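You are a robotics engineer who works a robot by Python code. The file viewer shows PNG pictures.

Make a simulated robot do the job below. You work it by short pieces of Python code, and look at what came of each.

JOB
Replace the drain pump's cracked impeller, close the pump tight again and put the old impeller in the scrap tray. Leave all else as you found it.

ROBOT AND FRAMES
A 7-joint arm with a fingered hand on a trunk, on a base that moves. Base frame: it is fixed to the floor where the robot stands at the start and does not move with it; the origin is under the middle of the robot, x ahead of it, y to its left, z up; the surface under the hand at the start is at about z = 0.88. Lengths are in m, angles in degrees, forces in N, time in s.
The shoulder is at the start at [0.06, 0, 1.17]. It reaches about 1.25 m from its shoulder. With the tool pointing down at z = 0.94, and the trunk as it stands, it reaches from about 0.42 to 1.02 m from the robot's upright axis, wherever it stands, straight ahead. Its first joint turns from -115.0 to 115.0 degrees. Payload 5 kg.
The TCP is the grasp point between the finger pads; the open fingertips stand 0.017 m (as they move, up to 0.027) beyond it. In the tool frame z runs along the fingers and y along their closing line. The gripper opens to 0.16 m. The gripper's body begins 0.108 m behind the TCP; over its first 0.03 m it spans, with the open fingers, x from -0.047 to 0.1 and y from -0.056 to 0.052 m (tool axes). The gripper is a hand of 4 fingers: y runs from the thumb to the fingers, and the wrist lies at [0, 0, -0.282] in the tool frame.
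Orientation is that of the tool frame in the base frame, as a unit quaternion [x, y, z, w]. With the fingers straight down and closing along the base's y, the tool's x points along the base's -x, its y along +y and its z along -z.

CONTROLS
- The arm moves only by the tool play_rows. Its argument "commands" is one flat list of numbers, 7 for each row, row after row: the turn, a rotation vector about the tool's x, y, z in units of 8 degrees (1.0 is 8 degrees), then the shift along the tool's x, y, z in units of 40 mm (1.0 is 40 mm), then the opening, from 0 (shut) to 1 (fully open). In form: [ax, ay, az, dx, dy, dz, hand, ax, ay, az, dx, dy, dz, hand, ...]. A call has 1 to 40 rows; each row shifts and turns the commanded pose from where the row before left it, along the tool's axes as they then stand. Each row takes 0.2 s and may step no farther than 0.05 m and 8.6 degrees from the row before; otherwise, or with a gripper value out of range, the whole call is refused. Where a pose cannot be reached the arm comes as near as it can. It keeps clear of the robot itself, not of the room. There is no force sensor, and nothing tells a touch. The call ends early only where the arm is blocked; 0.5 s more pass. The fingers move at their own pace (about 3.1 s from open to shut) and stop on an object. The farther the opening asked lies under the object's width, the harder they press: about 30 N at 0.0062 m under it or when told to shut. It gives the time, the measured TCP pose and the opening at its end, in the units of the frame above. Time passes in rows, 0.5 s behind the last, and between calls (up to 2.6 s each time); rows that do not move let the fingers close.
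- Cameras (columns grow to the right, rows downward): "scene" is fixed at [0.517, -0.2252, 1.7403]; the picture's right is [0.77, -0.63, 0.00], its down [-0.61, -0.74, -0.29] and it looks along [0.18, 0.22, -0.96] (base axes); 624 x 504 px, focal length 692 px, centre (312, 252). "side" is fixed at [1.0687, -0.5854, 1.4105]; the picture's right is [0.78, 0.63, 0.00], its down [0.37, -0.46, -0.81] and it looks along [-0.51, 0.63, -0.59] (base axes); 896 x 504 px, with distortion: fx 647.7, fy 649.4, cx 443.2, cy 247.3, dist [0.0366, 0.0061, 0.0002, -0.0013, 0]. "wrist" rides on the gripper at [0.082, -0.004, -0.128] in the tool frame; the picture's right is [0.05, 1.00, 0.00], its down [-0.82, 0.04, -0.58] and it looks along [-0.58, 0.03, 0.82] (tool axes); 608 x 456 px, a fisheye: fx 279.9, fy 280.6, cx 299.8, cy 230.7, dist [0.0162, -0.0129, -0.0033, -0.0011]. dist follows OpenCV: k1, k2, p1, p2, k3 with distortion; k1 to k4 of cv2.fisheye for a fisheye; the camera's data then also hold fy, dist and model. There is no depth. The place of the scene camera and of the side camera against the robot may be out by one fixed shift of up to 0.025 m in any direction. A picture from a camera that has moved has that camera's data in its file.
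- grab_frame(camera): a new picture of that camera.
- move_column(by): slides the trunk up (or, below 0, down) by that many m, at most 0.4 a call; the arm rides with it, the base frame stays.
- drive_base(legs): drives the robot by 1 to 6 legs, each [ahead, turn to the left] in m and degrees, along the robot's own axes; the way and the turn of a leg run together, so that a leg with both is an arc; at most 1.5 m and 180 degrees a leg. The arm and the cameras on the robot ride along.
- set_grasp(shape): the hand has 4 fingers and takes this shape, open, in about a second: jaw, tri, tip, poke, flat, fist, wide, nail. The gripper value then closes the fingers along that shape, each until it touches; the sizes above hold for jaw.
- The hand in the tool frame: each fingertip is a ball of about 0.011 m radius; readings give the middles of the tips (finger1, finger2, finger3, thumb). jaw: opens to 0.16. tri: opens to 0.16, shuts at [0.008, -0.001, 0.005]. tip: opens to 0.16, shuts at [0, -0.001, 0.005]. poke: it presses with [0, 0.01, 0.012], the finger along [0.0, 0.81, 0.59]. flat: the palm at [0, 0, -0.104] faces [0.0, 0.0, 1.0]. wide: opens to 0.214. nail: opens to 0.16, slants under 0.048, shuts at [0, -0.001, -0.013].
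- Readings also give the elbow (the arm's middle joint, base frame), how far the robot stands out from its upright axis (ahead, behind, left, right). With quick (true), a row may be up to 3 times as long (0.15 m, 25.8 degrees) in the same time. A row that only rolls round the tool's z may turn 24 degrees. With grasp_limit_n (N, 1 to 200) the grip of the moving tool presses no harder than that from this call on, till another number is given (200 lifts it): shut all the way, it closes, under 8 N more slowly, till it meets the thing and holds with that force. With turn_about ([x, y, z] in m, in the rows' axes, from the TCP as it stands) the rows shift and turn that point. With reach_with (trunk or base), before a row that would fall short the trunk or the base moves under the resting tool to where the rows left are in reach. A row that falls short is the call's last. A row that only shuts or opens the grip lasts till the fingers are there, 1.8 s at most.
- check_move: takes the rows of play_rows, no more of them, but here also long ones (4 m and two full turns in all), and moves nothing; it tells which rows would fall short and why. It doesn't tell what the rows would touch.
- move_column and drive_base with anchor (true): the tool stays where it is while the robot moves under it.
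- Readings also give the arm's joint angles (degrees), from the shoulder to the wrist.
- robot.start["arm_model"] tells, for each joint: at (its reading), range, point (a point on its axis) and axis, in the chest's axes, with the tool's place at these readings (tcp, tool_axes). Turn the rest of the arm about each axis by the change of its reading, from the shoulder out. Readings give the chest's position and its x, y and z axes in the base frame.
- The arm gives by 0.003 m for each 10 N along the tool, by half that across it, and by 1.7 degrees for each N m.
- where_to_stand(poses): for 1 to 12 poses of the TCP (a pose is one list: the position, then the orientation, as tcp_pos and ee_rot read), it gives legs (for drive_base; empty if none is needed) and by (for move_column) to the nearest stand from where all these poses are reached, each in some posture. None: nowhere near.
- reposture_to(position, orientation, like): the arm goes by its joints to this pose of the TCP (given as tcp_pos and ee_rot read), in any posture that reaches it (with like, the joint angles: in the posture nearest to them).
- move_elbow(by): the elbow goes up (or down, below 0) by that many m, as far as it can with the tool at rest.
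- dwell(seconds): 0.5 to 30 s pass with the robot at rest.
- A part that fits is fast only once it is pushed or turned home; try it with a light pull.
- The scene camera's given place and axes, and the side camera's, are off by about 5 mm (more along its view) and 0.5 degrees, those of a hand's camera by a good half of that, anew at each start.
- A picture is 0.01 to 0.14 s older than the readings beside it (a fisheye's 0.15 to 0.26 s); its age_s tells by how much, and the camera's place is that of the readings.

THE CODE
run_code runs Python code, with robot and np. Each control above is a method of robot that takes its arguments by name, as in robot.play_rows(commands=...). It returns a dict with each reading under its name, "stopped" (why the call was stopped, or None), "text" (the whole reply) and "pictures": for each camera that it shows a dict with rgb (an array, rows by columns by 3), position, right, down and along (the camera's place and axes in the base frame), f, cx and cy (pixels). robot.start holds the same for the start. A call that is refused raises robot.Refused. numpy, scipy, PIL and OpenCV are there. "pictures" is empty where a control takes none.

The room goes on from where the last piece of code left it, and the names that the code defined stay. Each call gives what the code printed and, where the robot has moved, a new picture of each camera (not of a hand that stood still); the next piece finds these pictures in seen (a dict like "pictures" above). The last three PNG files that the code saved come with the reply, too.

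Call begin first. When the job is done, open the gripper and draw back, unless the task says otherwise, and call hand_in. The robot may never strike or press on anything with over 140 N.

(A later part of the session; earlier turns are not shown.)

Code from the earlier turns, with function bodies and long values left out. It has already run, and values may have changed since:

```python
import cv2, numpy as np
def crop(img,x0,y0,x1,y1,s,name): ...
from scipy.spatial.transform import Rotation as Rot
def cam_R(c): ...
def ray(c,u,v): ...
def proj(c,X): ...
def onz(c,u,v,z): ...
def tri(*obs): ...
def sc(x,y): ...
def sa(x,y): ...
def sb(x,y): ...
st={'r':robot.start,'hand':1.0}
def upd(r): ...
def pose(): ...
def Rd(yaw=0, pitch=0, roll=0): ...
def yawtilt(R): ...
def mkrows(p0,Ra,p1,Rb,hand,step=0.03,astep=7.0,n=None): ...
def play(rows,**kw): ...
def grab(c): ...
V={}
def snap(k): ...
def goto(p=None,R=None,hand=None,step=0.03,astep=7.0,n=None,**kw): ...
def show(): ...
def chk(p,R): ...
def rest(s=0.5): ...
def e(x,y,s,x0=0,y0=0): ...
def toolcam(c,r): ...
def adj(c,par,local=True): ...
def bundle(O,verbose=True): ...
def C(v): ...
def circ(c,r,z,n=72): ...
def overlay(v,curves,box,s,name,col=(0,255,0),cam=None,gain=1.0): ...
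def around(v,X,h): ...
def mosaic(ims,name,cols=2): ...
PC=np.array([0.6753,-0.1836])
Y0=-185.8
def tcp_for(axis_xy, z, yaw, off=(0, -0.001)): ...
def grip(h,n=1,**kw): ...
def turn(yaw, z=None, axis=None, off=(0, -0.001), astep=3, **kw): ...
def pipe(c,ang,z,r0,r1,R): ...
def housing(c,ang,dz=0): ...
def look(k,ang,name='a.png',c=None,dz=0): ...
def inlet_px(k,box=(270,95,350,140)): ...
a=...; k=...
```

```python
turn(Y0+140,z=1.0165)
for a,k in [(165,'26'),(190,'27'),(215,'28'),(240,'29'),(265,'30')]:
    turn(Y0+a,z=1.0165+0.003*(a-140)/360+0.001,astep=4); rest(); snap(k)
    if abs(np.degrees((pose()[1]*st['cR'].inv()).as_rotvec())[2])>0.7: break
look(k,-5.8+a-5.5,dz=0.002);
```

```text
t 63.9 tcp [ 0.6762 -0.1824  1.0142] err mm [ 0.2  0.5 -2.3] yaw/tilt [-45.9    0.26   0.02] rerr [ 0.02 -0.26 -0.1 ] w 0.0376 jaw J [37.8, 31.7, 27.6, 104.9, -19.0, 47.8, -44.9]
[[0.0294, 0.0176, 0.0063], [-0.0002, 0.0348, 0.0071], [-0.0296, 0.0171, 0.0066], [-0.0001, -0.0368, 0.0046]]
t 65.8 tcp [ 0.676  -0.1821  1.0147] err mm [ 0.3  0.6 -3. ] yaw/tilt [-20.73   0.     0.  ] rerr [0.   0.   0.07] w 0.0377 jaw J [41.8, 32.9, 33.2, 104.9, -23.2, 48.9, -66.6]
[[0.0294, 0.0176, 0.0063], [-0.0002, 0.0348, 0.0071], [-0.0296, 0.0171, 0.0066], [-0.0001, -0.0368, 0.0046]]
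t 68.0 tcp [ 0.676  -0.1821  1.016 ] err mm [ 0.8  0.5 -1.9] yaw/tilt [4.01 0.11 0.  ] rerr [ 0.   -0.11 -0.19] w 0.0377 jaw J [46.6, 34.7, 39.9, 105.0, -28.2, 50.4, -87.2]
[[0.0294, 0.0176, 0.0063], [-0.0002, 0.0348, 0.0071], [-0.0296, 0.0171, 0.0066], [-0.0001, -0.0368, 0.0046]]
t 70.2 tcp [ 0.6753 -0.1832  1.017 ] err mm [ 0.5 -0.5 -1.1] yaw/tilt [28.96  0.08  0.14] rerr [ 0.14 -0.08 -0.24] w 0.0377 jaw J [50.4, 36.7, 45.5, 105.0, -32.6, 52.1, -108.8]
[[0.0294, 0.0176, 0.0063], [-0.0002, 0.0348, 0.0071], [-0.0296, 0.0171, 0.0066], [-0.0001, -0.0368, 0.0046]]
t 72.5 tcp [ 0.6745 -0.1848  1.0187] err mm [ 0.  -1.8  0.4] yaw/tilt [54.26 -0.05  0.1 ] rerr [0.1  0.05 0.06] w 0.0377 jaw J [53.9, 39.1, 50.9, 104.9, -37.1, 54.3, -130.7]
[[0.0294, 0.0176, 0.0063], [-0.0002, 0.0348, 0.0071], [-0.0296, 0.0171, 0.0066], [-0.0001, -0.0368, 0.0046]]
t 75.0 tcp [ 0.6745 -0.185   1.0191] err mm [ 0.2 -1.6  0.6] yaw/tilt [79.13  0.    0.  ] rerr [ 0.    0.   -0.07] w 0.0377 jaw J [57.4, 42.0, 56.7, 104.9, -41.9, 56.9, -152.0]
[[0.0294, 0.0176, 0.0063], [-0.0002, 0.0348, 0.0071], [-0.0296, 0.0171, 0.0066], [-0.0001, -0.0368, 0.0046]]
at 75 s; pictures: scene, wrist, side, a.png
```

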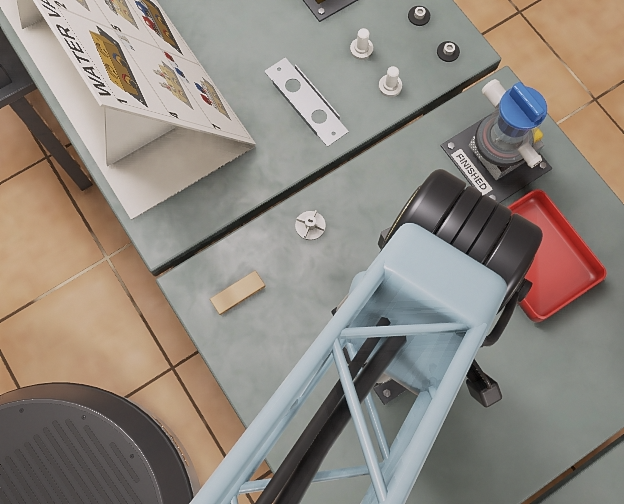

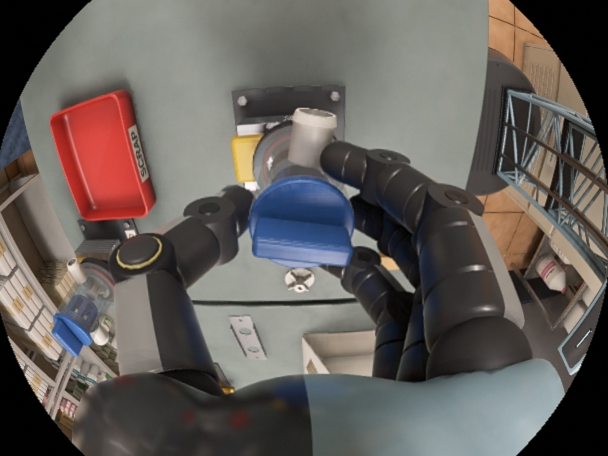

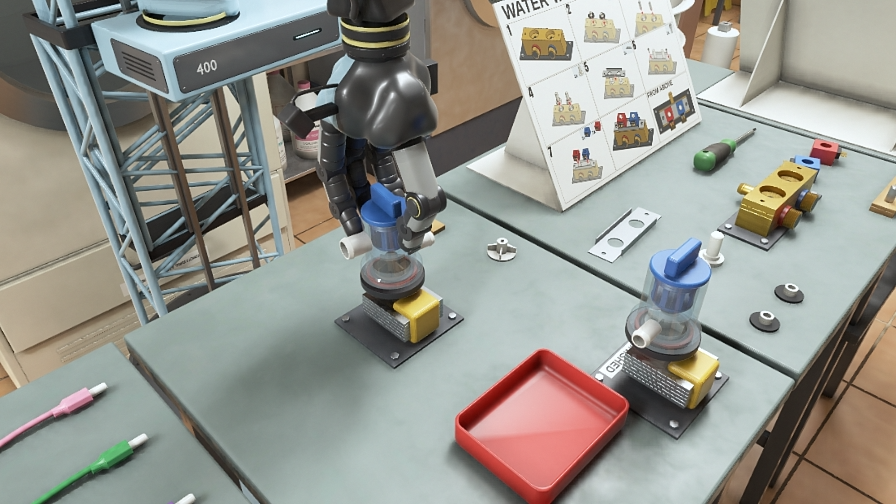

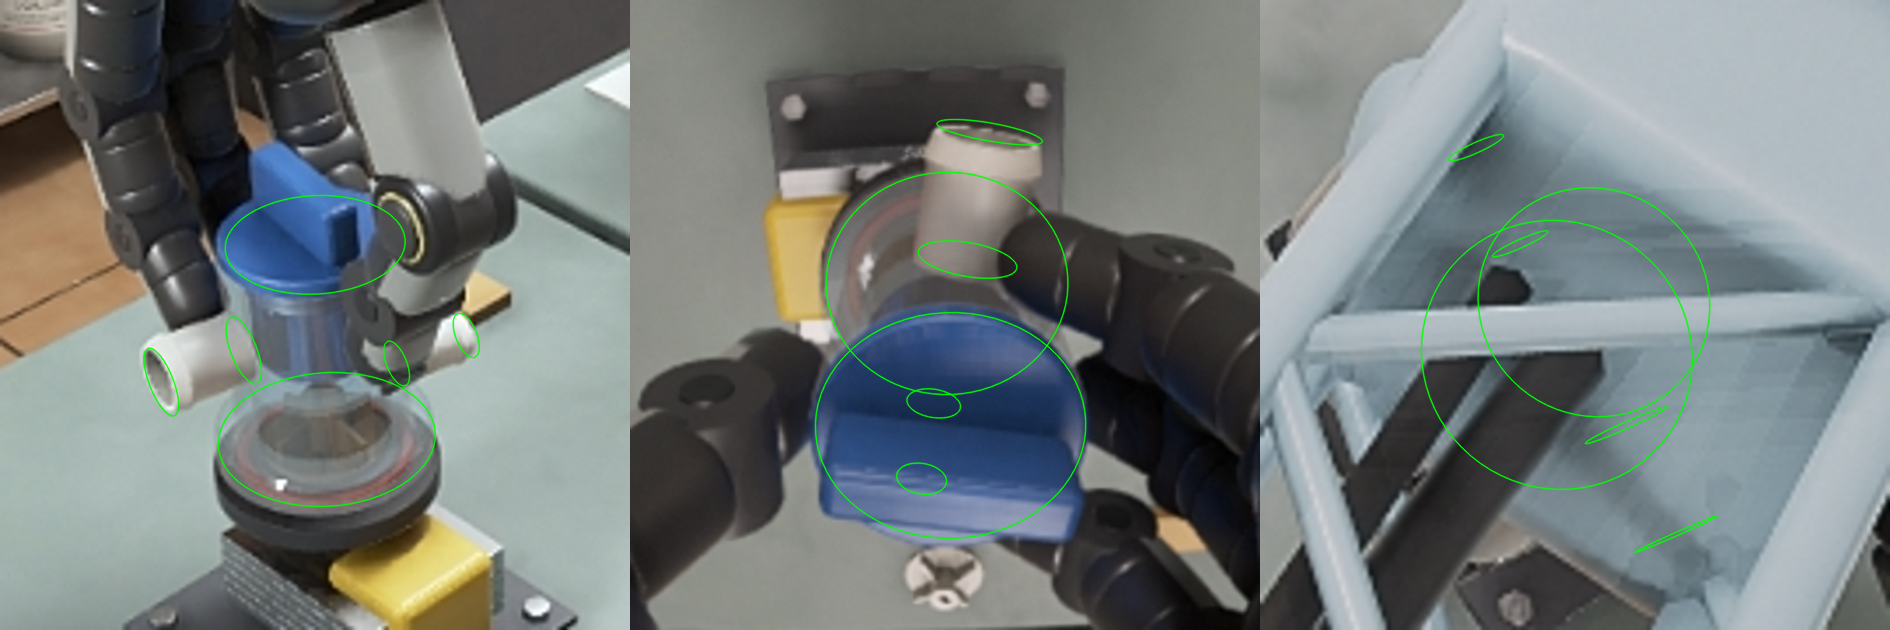

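```python
turn(Y0+265,z=1.0225); rest(); show(); snap('31')
ims=[overlay('d'+k,[circ(PC,0.0265,1.0265),circ(PC,0.034,0.954)],around('d'+k,[*PC,0.99],65),4,None) for k in ['0','24','26','27','28','29','30','31']]
mosaic(ims,'a.png',4)
```

```text
t 76.0 tcp [ 0.6739 -0.1841  1.0226] err mm [-0.4 -0.7  0.1] yaw/tilt [79.13 -0.02 -0.16] rerr [-0.16  0.02 -0.07] w 0.0377 jaw J [57.6, 41.7, 57.0, 104.8, -41.5, 57.2, -152.1]
[[0.0294, 0.0176, 0.0063], [-0.0002, 0.0348, 0.0071], [-0.0296, 0.0171, 0.0066], [-0.0001, -0.0368, 0.0046]]
t 76.5 tcp [ 0.6739 -0.1841  1.0225] err mm [-0.4 -0.7  0. ] yaw/tilt [79.13 -0.02 -0.16] rerr [-0.16  0.02 -0.07] w 0.0377 jaw J [57.6, 41.7, 57.0, 104.8, -41.5, 57.2, -152.1]
at 77 s; pictures: scene, wrist, side
```

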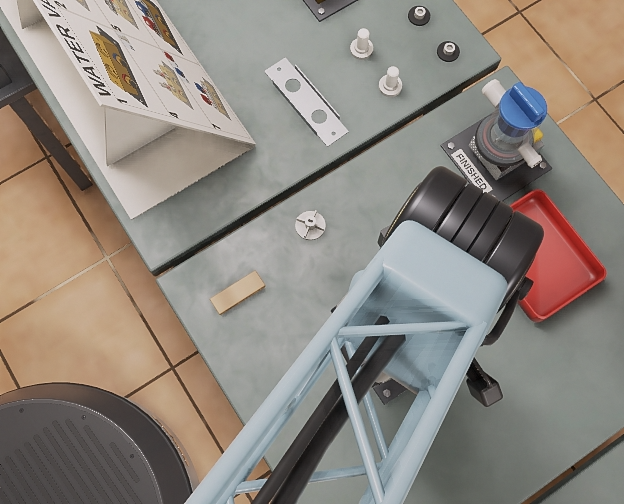

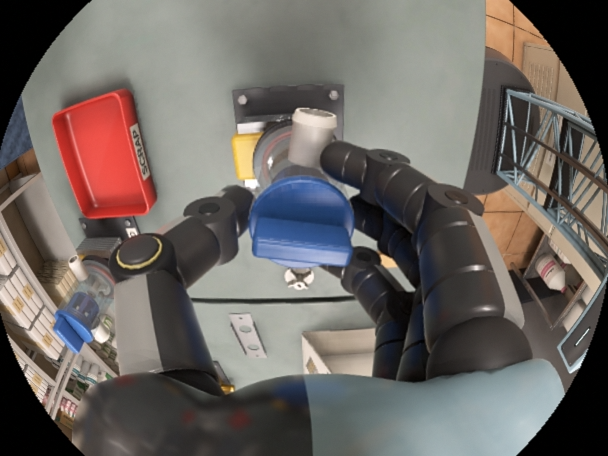

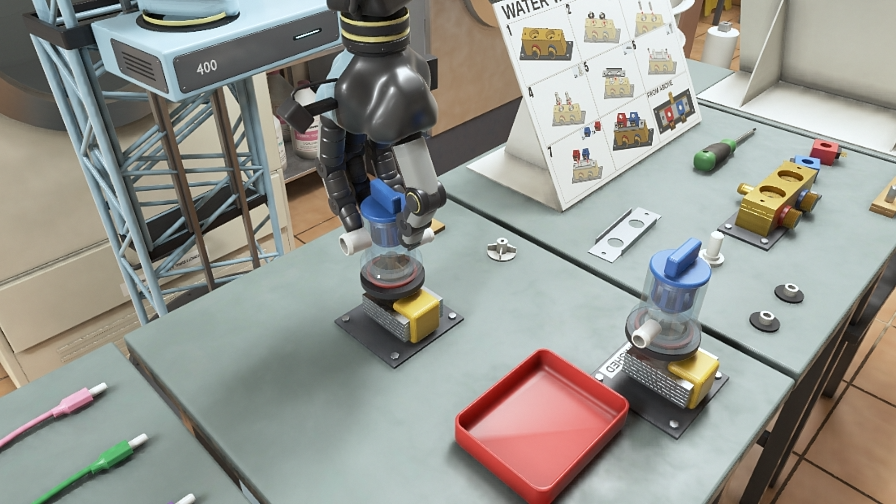

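```python
ims=[overlay('d'+k,[circ(PC,0.0265,1.0265),circ(PC,0.034,0.954)],around('d'+k,[*PC,0.99],65),3.5,None) for k in ['0','24','26','27','28','29','30','31']]
mosaic(ims,'b.png',4)
for k in ['10','13','17','18','23','24','26','27','28','29','30','31']:
    r=V['r'+k]; print(k,r['tcp_pos'],V['w'+k]['position'][2]-0.128,yawtilt(Rot.from_quat(r['ee_rot'])))
```

```text
10 [0.677, -0.185, 1.0137] 1.0118999999999998 [174.38  -0.46   0.02]
13 [0.6763, -0.1848, 1.013] 1.0135999999999998 [-149.98    0.01   -0.47]
17 [0.677, -0.1845, 1.0138] 1.0146000000000002 [-99.98   0.16  -0.01]
18 [0.6771, -0.1845, 1.0139] 1.0142000000000002 [-91.3    0.08   0.08]
23 [0.6761, -0.1843, 1.0155] 1.0160999999999998 [-46.01   0.15   0.06]
24 [0.6761, -0.1824, 1.0144] 1.0166 [-45.9    0.26   0.02]
26 [0.676, -0.1821, 1.0147] 1.0160999999999998 [-20.62   0.     0.  ]
27 [0.6759, -0.182, 1.0159] 1.0166 [3.9  0.23 0.12]
28 [0.6753, -0.1831, 1.017] 1.0179999999999998 [28.85  0.19  0.17]
29 [0.6747, -0.1845, 1.0187] 1.0179 [54.26 -0.05  0.1 ]
30 [0.6747, -0.185, 1.019] 1.0182000000000002 [79.13 -0.02 -0.16]
31 [0.6739, -0.1841, 1.0225] 1.0221999999999998 [79.13 -0.02 -0.16]
at 77 s; pictures: b.png
```

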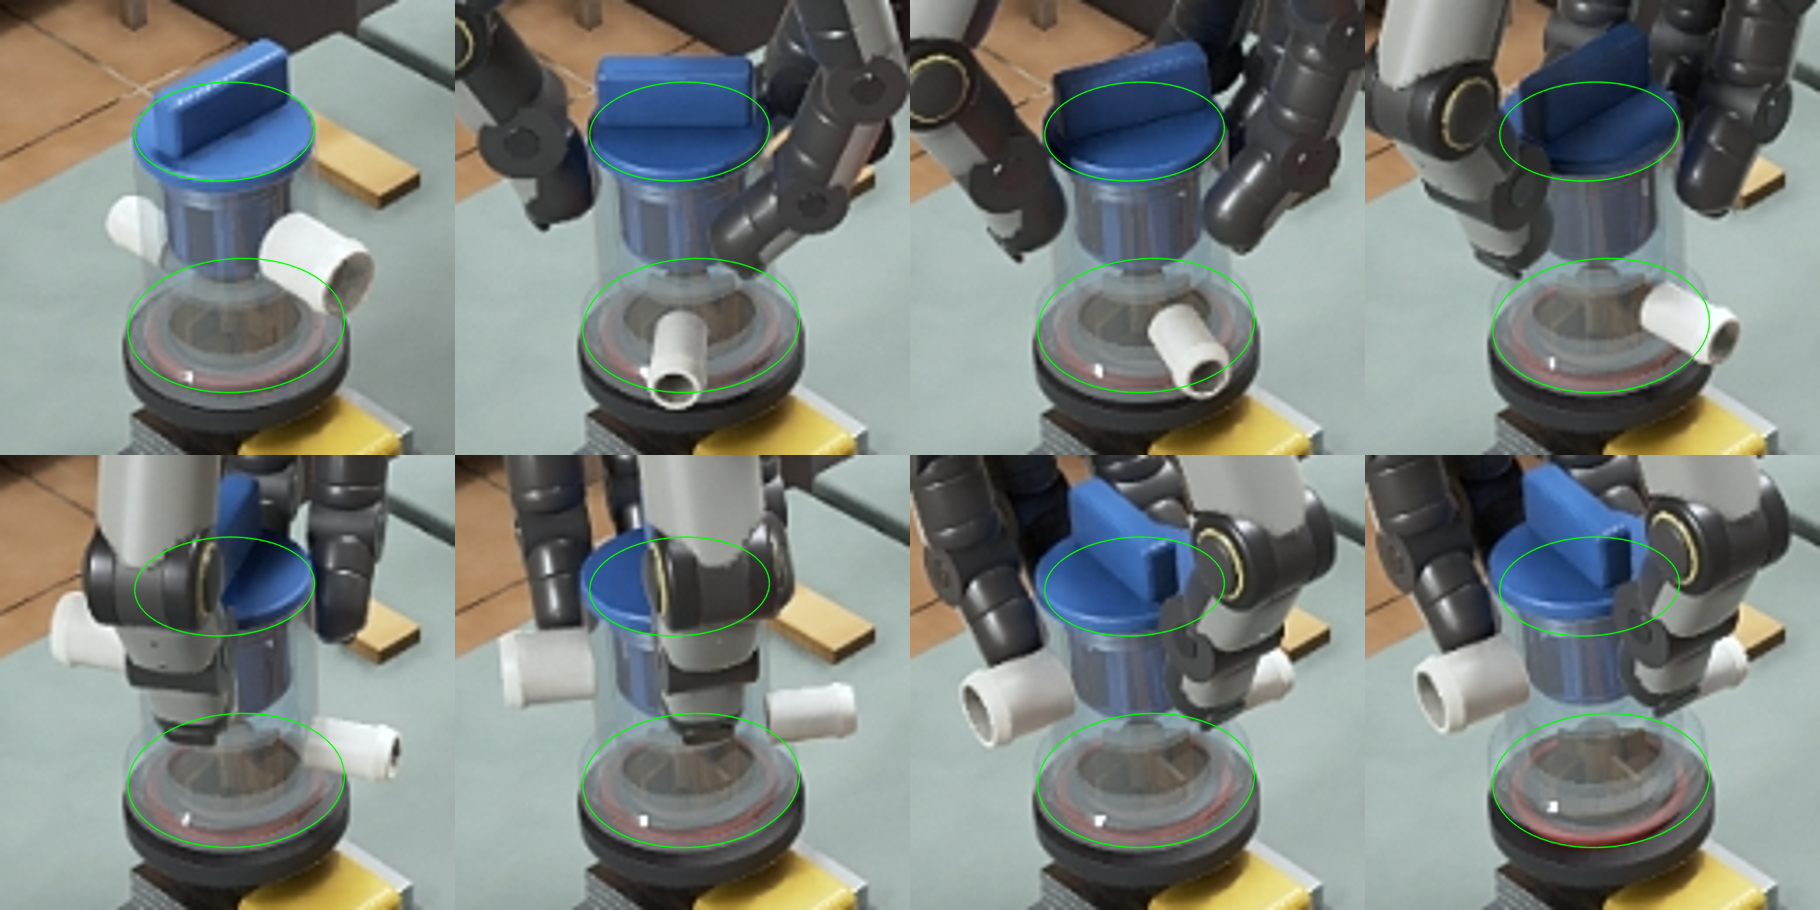

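```python
p=st['cp'].copy(); p[2]=1.05; goto(p,step=0.006); show()
p[2]=1.085; goto(p,step=0.012); rest(); show(); snap('32')
print('table gap',onz(C('w3'),120,100,0.879),onz(C('w3'),125,190,0.879),onz(C('d0'),125,340,0.879),onz(C('d0'),240,490,0.879))
mosaic([overlay('d32',[],around('d32',[*PC,1.02],90),5,None),overlay('w32',[],(200,60,400,260),4.5,None)],'a.png')
```

```text
t 78.0 tcp [ 0.6741 -0.1837  1.0501] err mm [-0.2 -0.3  0.1] yaw/tilt [79.13  0.    0.  ] rerr [ 0.    0.   -0.07] w 0.0374 jaw J [58.5, 40.1, 58.6, 103.8, -39.6, 59.4, -153.4]
t 79.6 tcp [ 0.675  -0.184   1.0841] err mm [ 0.7 -0.6 -0.9] yaw/tilt [78.97  0.    0.  ] rerr [ 0.    0.   -0.23] w 0.0382 jaw J [59.7, 38.1, 60.4, 102.3, -37.2, 62.3, -155.2]
table gap [ 0.6166 -0.411   0.879 ] [ 0.7486 -0.4323  0.879 ] [ 0.4637 -0.3977  0.879 ] [ 0.7181 -0.4343  0.879 ]
at 80 s; pictures: scene, wrist, side, a.png
```

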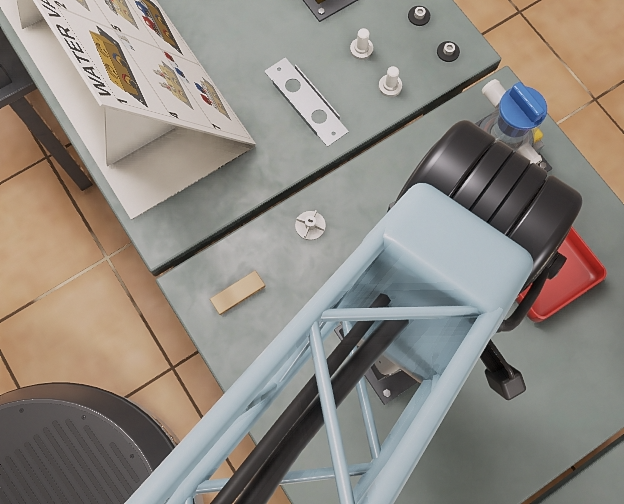

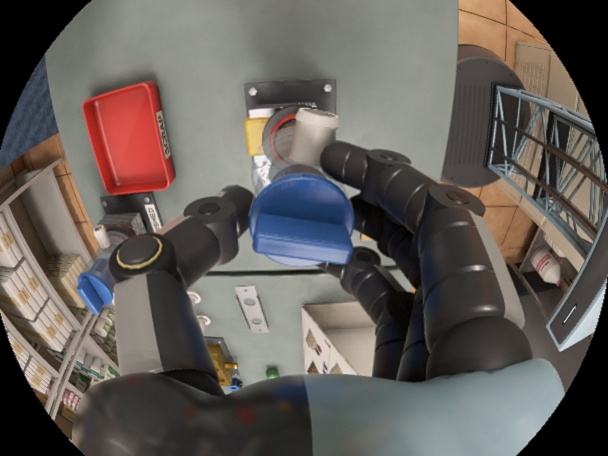

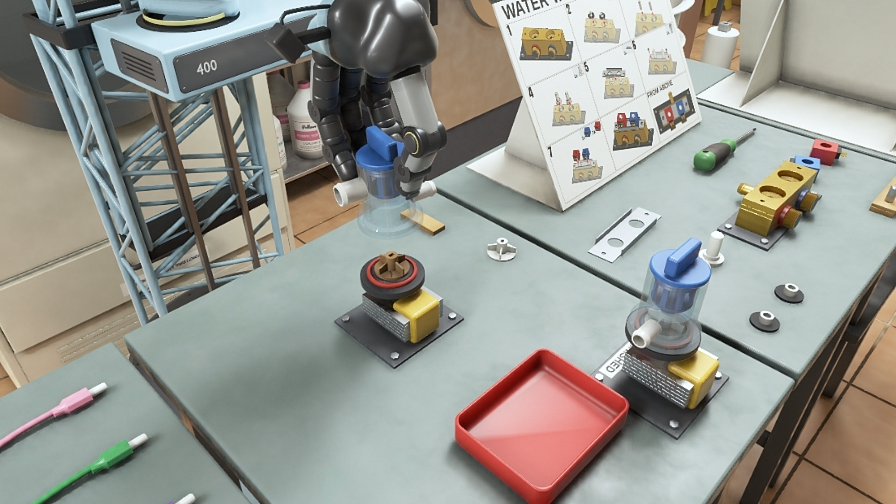

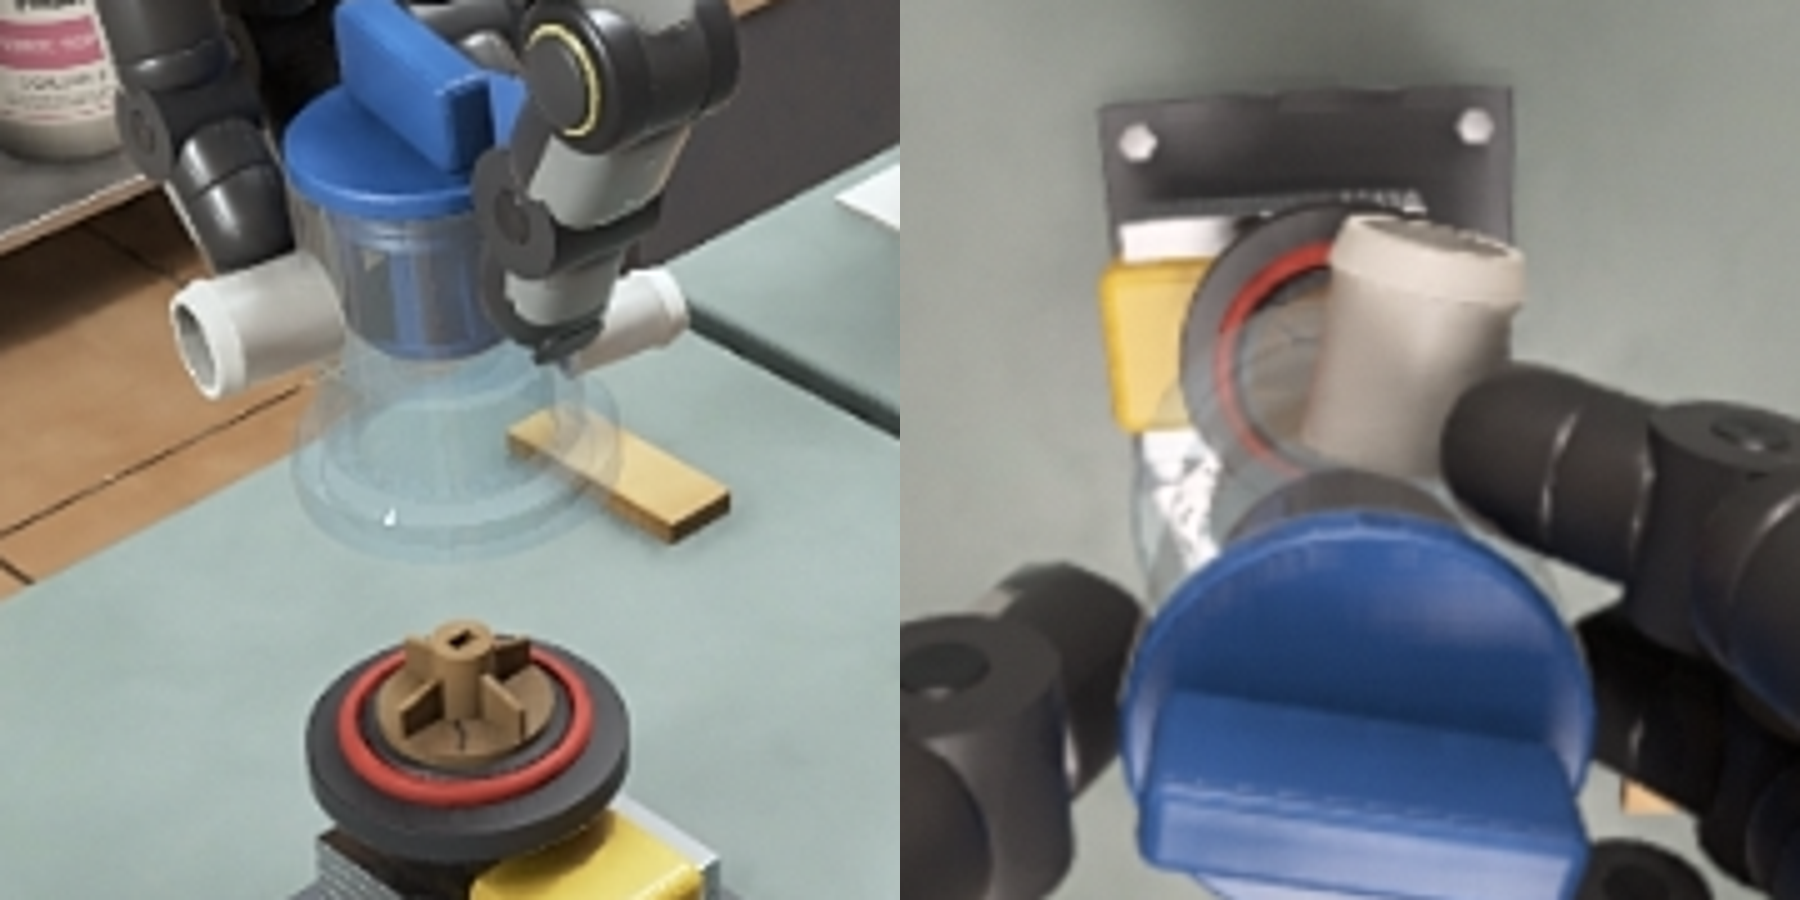

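```python
goto([0.66,-0.25,1.085],Rd(35),step=0.015,astep=6); 
goto([0.62,-0.335,1.06],Rd(0),step=0.015,astep=6); show()
goto([0.62,-0.335,0.965],Rd(0),step=0.015); rest(); show(); print(st['r']['fingertips']); snap('33')
HP=np.array([0.62,-0.336])
look('33',0+180-6,c=HP,dz=0.965-1.0135);
```

```text
t 83.4 tcp [ 0.6191 -0.3344  1.058 ] err mm [-0.9  0.6 -2. ] yaw/tilt [ 0.23 -0.12  0.23] rerr [0.23 0.11 0.23] w 0.0382 jaw J [60.9, 32.7, 40.3, 101.7, -25.1, 55.1, -100.5]
t 85.9 tcp [ 0.6178 -0.3355  0.9644] err mm [-2.2 -0.5 -0.6] yaw/tilt [-0.23 -0.11  0.11] rerr [ 0.11  0.11 -0.23] w 0.0377 jaw J [57.9, 39.1, 36.1, 104.6, -30.7, 46.6, -96.0]
[[0.0294, 0.0176, 0.0063], [-0.0001, 0.0337, 0.006], [-0.0305, 0.0163, 0.0062], [-0.0001, -0.0368, 0.0046]]
at 86 s; pictures: scene, wrist, side, a.png
```

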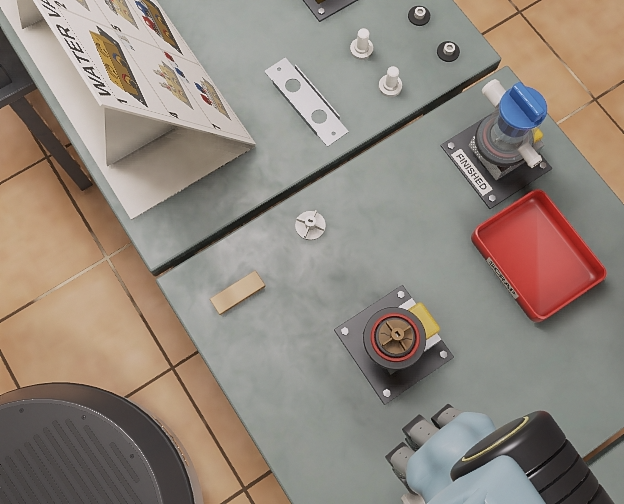

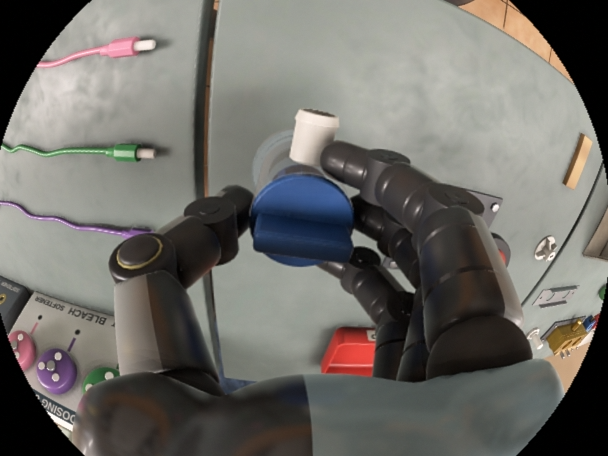

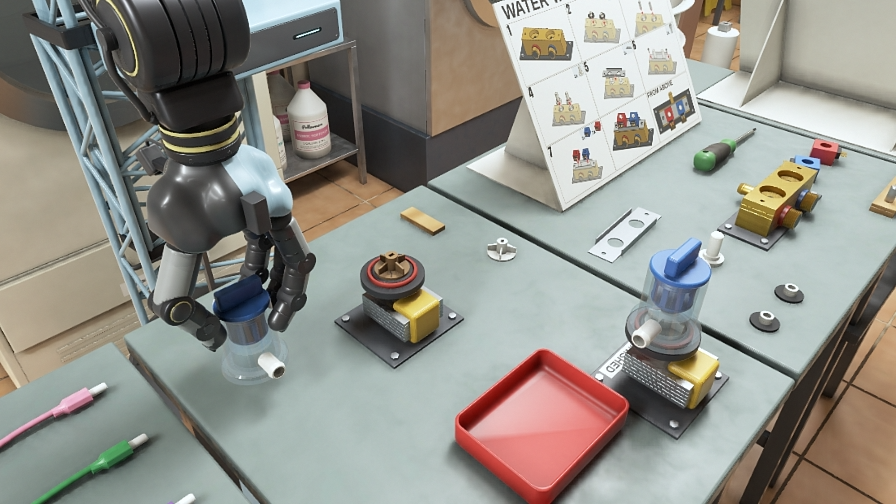

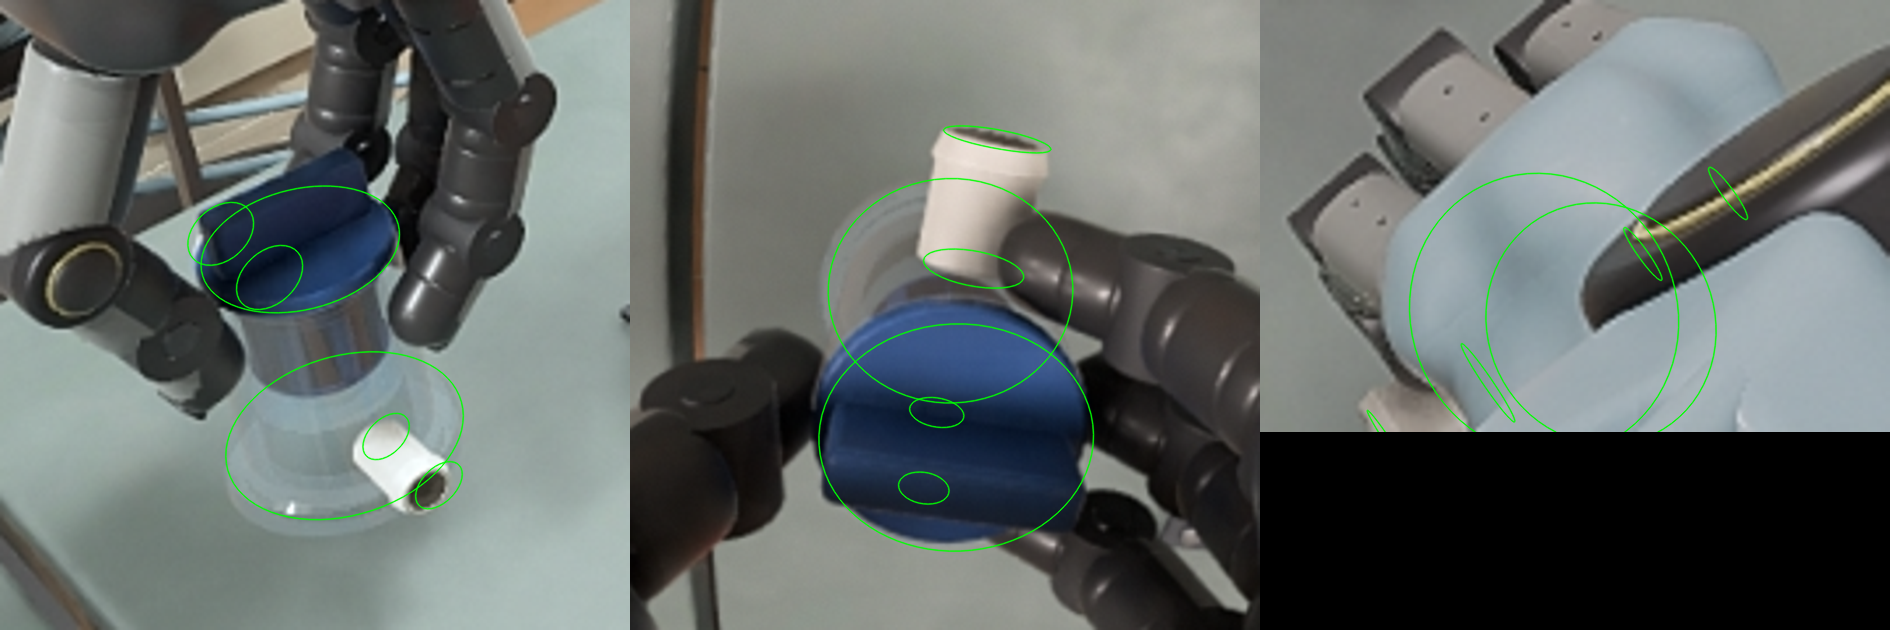

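```python
for z in [0.951,0.947,0.944,0.942]:
    goto([0.62,-0.335,z],Rd(0),step=0.004); show()
rest(); show(); snap('34')
HP=np.array([0.6185,-0.336])
look('34',0+180-6,c=HP,dz=0.879-0.948);
```

```text
t 87.1 tcp [ 0.6179 -0.3346  0.9499] err mm [-2.1  0.4 -1.1] yaw/tilt [-0.23 -0.11  0.11] rerr [ 0.11  0.11 -0.23] w 0.0377 jaw J [57.2, 40.1, 35.2, 104.7, -31.5, 45.4, -95.3]
t 87.7 tcp [ 0.6204 -0.3374  0.9485] err mm [ 0.4 -2.4  1.5] yaw/tilt [-0.23 -0.11  0.  ] rerr [ 0.    0.11 -0.23] w 0.038 jaw J [57.1, 40.3, 35.1, 104.6, -31.6, 45.3, -95.3]
t 88.2 tcp [ 0.6205 -0.3373  0.948 ] err mm [ 0.5 -2.3  4. ] yaw/tilt [-0.23 -0.23  0.  ] rerr [ 0.    0.23 -0.23] w 0.038 jaw J [57.0, 40.4, 35.0, 104.6, -31.6, 45.3, -95.3]
t 88.5 tcp [ 0.6198 -0.3362  0.9462] err mm [-0.2 -1.2  4.2] yaw/tilt [-0.23 -0.23  0.12] rerr [ 0.11  0.23 -0.23] w 0.0385 jaw J [56.9, 40.6, 35.0, 104.3, -31.6, 45.6, -95.4]
t 89.0 tcp [ 0.6199 -0.3362  0.9461] err mm [-0.1 -1.2  4.1] yaw/tilt [-0.12 -0.46  0.23] rerr [ 0.23  0.46 -0.11] w 0.0382 jaw J [56.9, 40.7, 35.0, 104.2, -31.5, 45.8, -95.4]
at 89 s; pictures: scene, wrist, side, a.png
```

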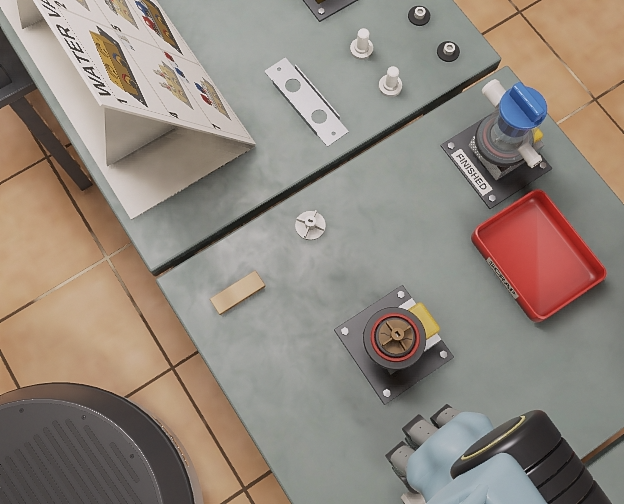

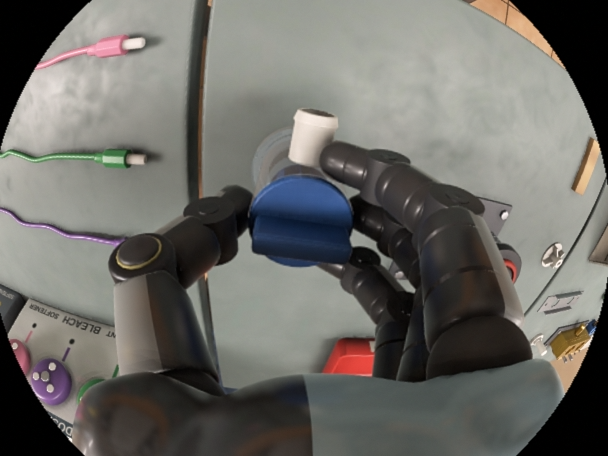

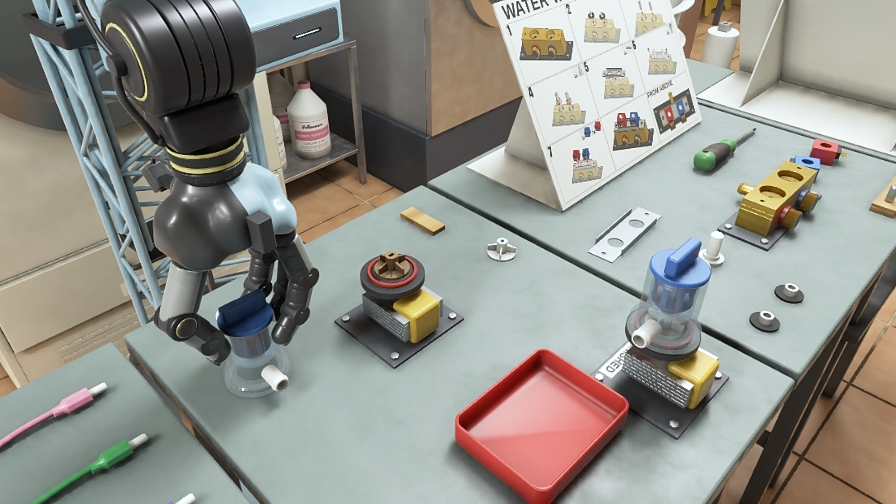

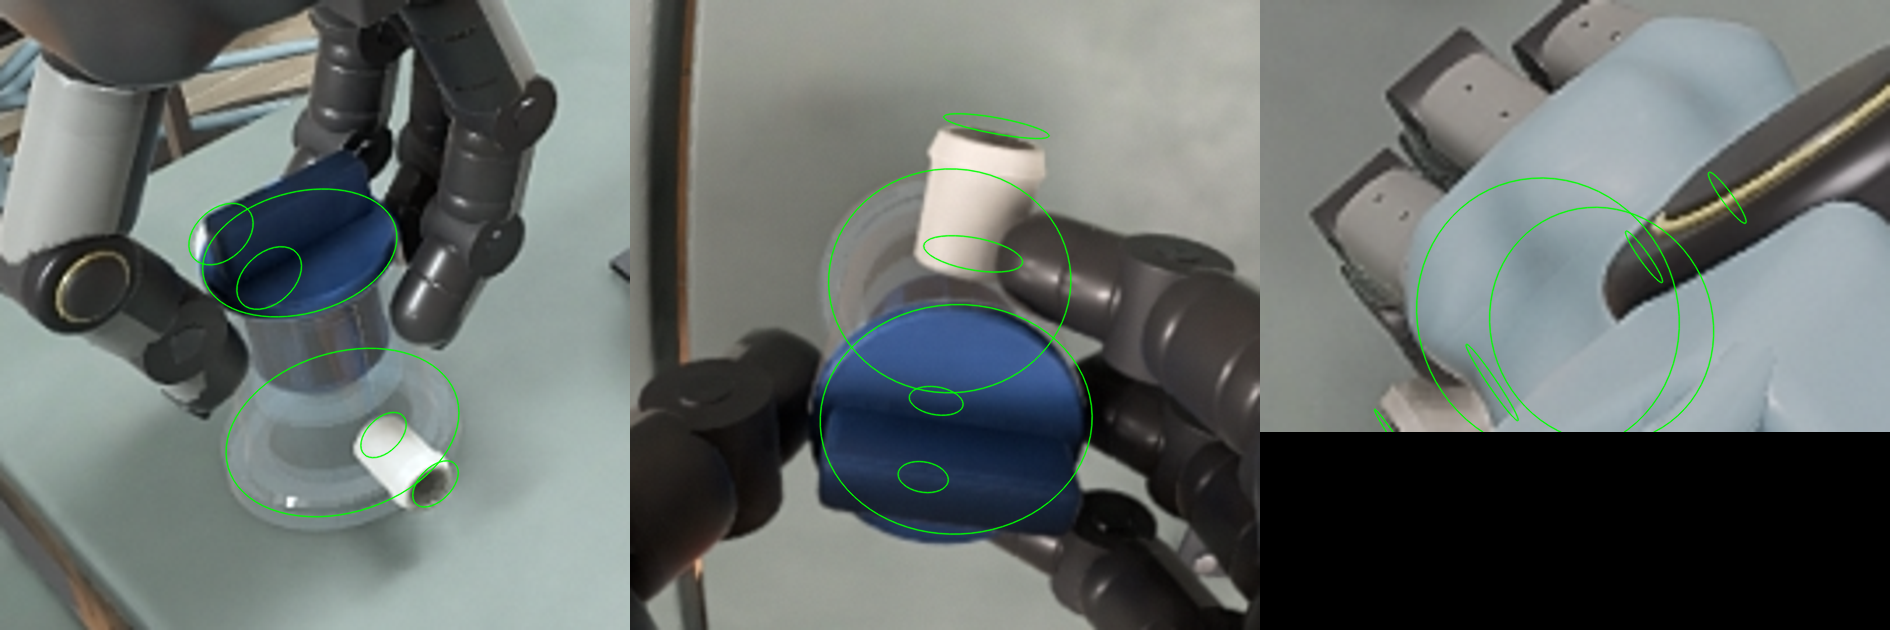

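```python
goto([0.62,-0.335,0.9455],Rd(0))
grip(0.55,2); rest(); snap('35')
goto([0.62,-0.335,1.03],Rd(0),step=0.015); rest(); show(); snap('36')
goto([0.675,-0.184,1.04],Rd(0)); 
upd(robot.set_grasp(shape='tip')); st['hand']=1.0; show(); print(st['r']['fingertips'])
grip(0.25,2); rest(); snap('37')
mosaic([overlay('d37',[],around('d37',[*PC,1.02],110),4,None),overlay('w37',[],(200,60,420,280),4,None)],'a.png')
```

```text
t 91.7 tcp [ 0.6197 -0.3379  0.9457] err mm [-0.3 -2.9  0.2] yaw/tilt [-0.23 -0.11  0.11] rerr [ 0.11  0.11 -0.23] w 0.0882 jaw J [57.0, 40.6, 34.9, 104.6, -31.7, 45.0, -95.3]
[[0.0304, 0.0541, 0.0056], [-0.0002, 0.0546, 0.0064], [-0.0304, 0.053, 0.0057], [0.0003, -0.0578, 0.0038]]
t 94.4 tcp [ 0.6191 -0.336   1.03  ] err mm [-0.9 -1.   0. ] yaw/tilt [-0.23 -0.11  0.11] rerr [ 0.11  0.11 -0.23] w 0.0883 jaw J [60.5, 34.6, 39.6, 102.8, -27.2, 52.6, -98.7]
t 96.9 tcp [ 0.675  -0.1844  1.0375] err mm [ 0.  -0.4 -2.5] yaw/tilt [-0.11 -0.11  0.11] rerr [ 0.11  0.11 -0.11] w 0.1597 tip J [47.2, 33.5, 40.8, 103.9, -26.8, 52.8, -84.3]
[[0.0306, 0.1201, -0.011], [0.0002, 0.09, 0.0069], [-0.0303, 0.1193, -0.01], [-0.0004, -0.0893, 0.0048]]
t 100.2 tcp [ 0.675  -0.1845  1.0375] err mm [ 0.  -0.5 -2.5] yaw/tilt [-0.11 -0.11  0.11] rerr [ 0.11  0.11 -0.11] w 0.039 tip J [47.2, 33.5, 40.8, 103.9, -26.9, 52.8, -84.2]
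[[0.0302, 0.1241, -0.0141], [0.0, 0.0275, 0.0061], [-0.0303, 0.1237, -0.0139], [0.0001, -0.0321, 0.0035]]
at 101 s; pictures: scene, wrist, side, a.png
```

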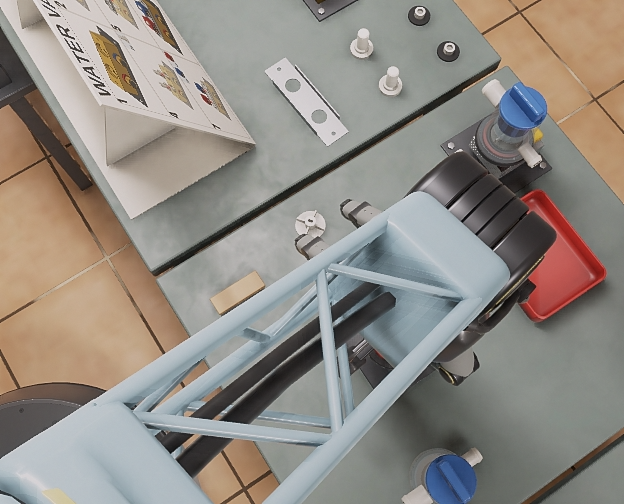

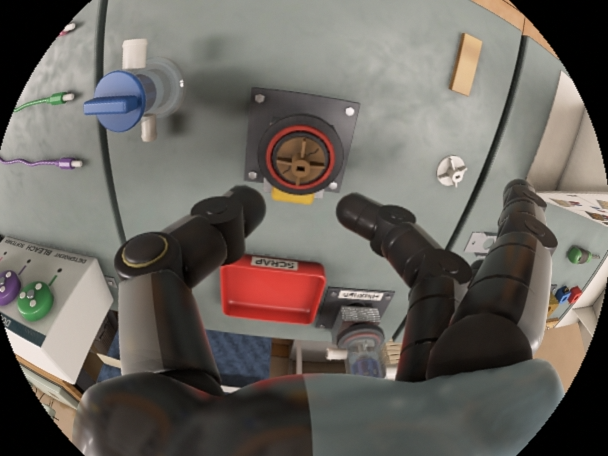

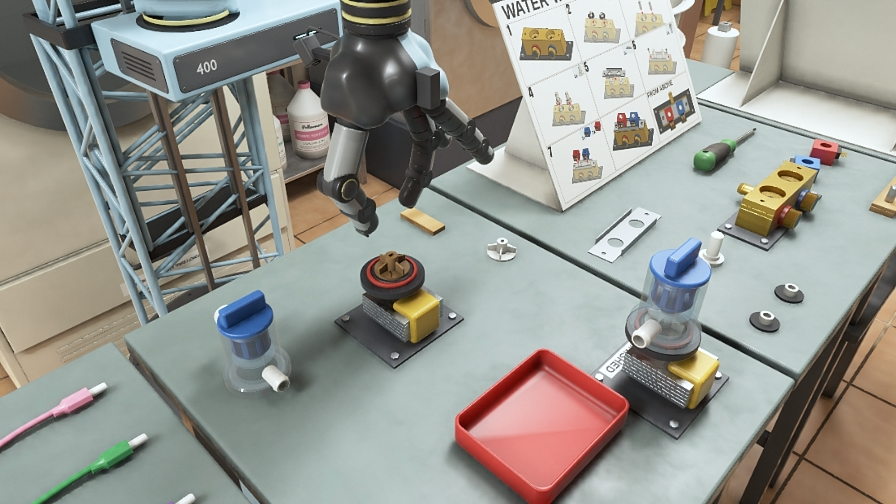

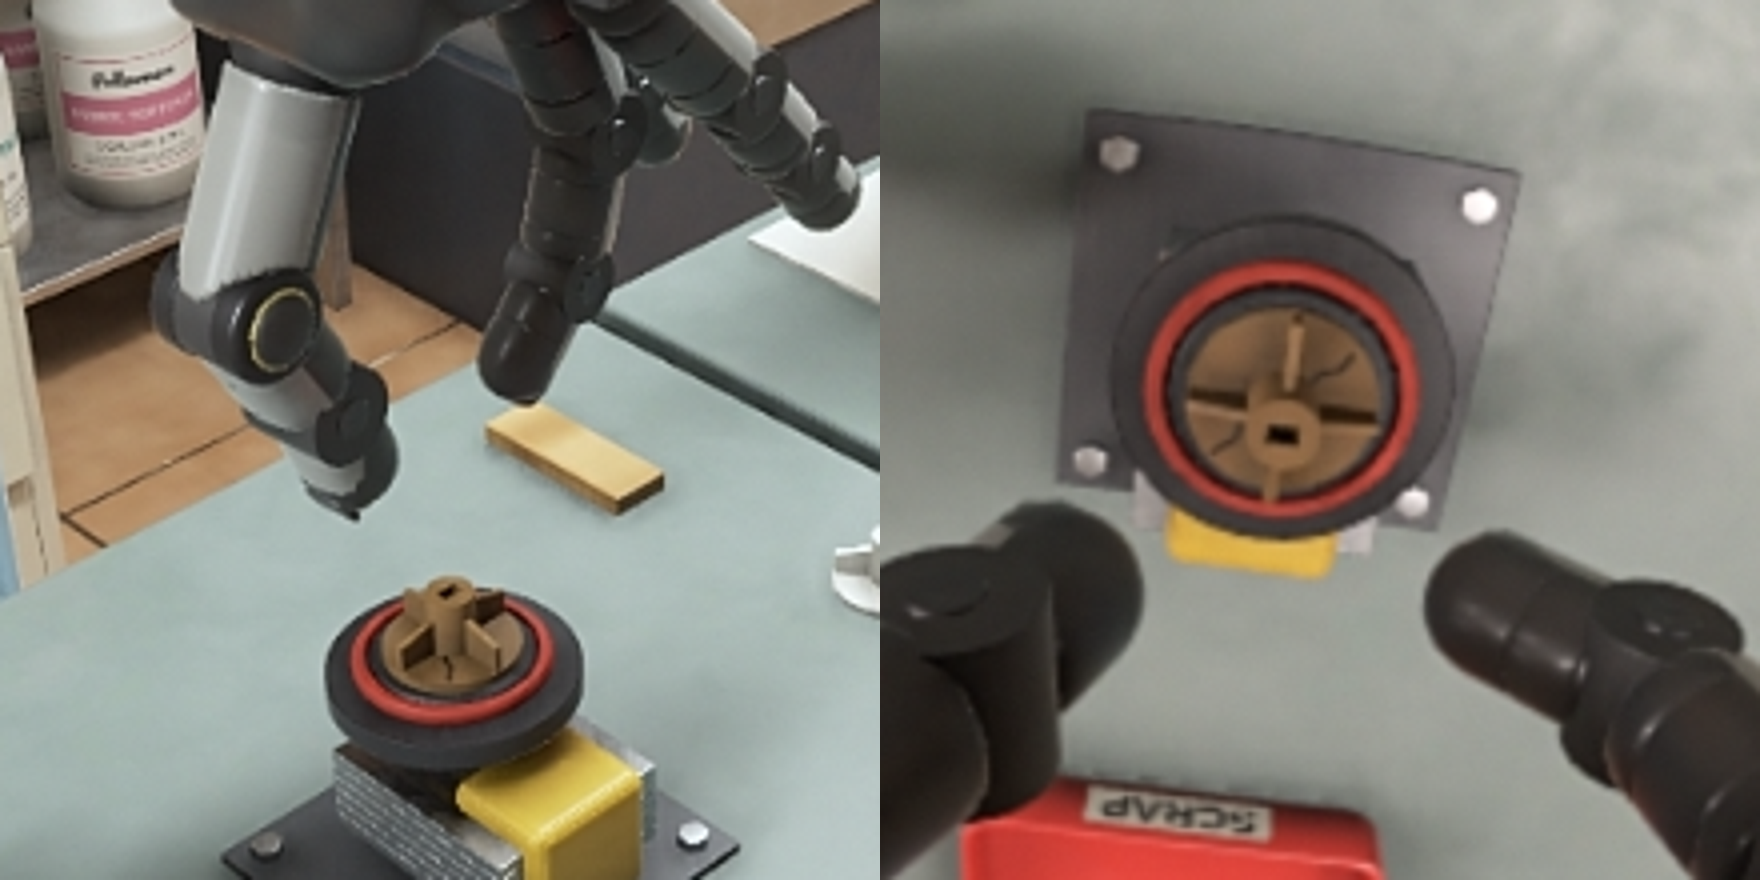

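```python
goto([0.6753,-0.1836,1.005],Rd(0),step=0.015); rest(); show(); snap('38')
goto([0.6753,-0.1836,1.005],Rd(-50.8),step=0.015); rest(); show(); snap('39')
def impeller(c,z0,ang,R=None):
    # c: axis, z0: underside, ang: direction of the bore's long side
    cu=[circ((0,0),0.0185,0.002),circ((0,0),0.0065,0.021)]
    for k in range(4):
        a=np.radians(90*k); u=np.array([np.cos(a),np.sin(a),0]); w=np.array([0,0,1.])
        cu.append(np.array([u*0.0065+w*0.002,u*0.0175+w*0.002,u*0.0175+w*0.011,u*0.0065+w*0.014]))
    cu.append(np.array([[.003,.002,.021],[-.003,.002,.021],[-.003,-.002,.021],[.003,-.002,.021],[.003,.002,.021]]))
    Q=Rot.from_euler('z',ang,degrees=True)
    if R is not None: Q=R*Q
    return [Q.apply(x)+[c[0],c[1],z0] for x in cu]
cur=impeller(PC,0.951,84.2)
mosaic([overlay(v,cur,around(v,[*PC,0.96],h),300/h,None) for v,h in [('w37',40),('w38',50),('w39',50),('d37',30),('s33',30),('w7',40)]],'a.png',3)
print('board corner',onz(C('s0'),255,147,0.879),onz(C('s0'),131,217,0.879))
```

```text
t 102.2 tcp [ 0.6746 -0.1852  1.0042] err mm [-0.7 -1.6 -0.8] yaw/tilt [-0.11 -0.11  0.11] rerr [ 0.11  0.11 -0.11] w 0.0408 tip J [45.9, 35.6, 39.0, 105.1, -28.7, 49.6, -82.8]
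t 104.6 tcp [ 0.6749 -0.1851  1.0045] err mm [-0.4 -1.5 -0.5] yaw/tilt [-50.41  -0.21   0.1 ] rerr [0.1  0.21 0.39] w 0.0408 tip J [37.4, 32.6, 27.2, 105.0, -19.5, 47.3, -39.9]
board corner [0.7122 0.1327 0.879 ] [0.5256 0.1559 0.879 ]
at 105 s; pictures: scene, wrist, side, a.png
```

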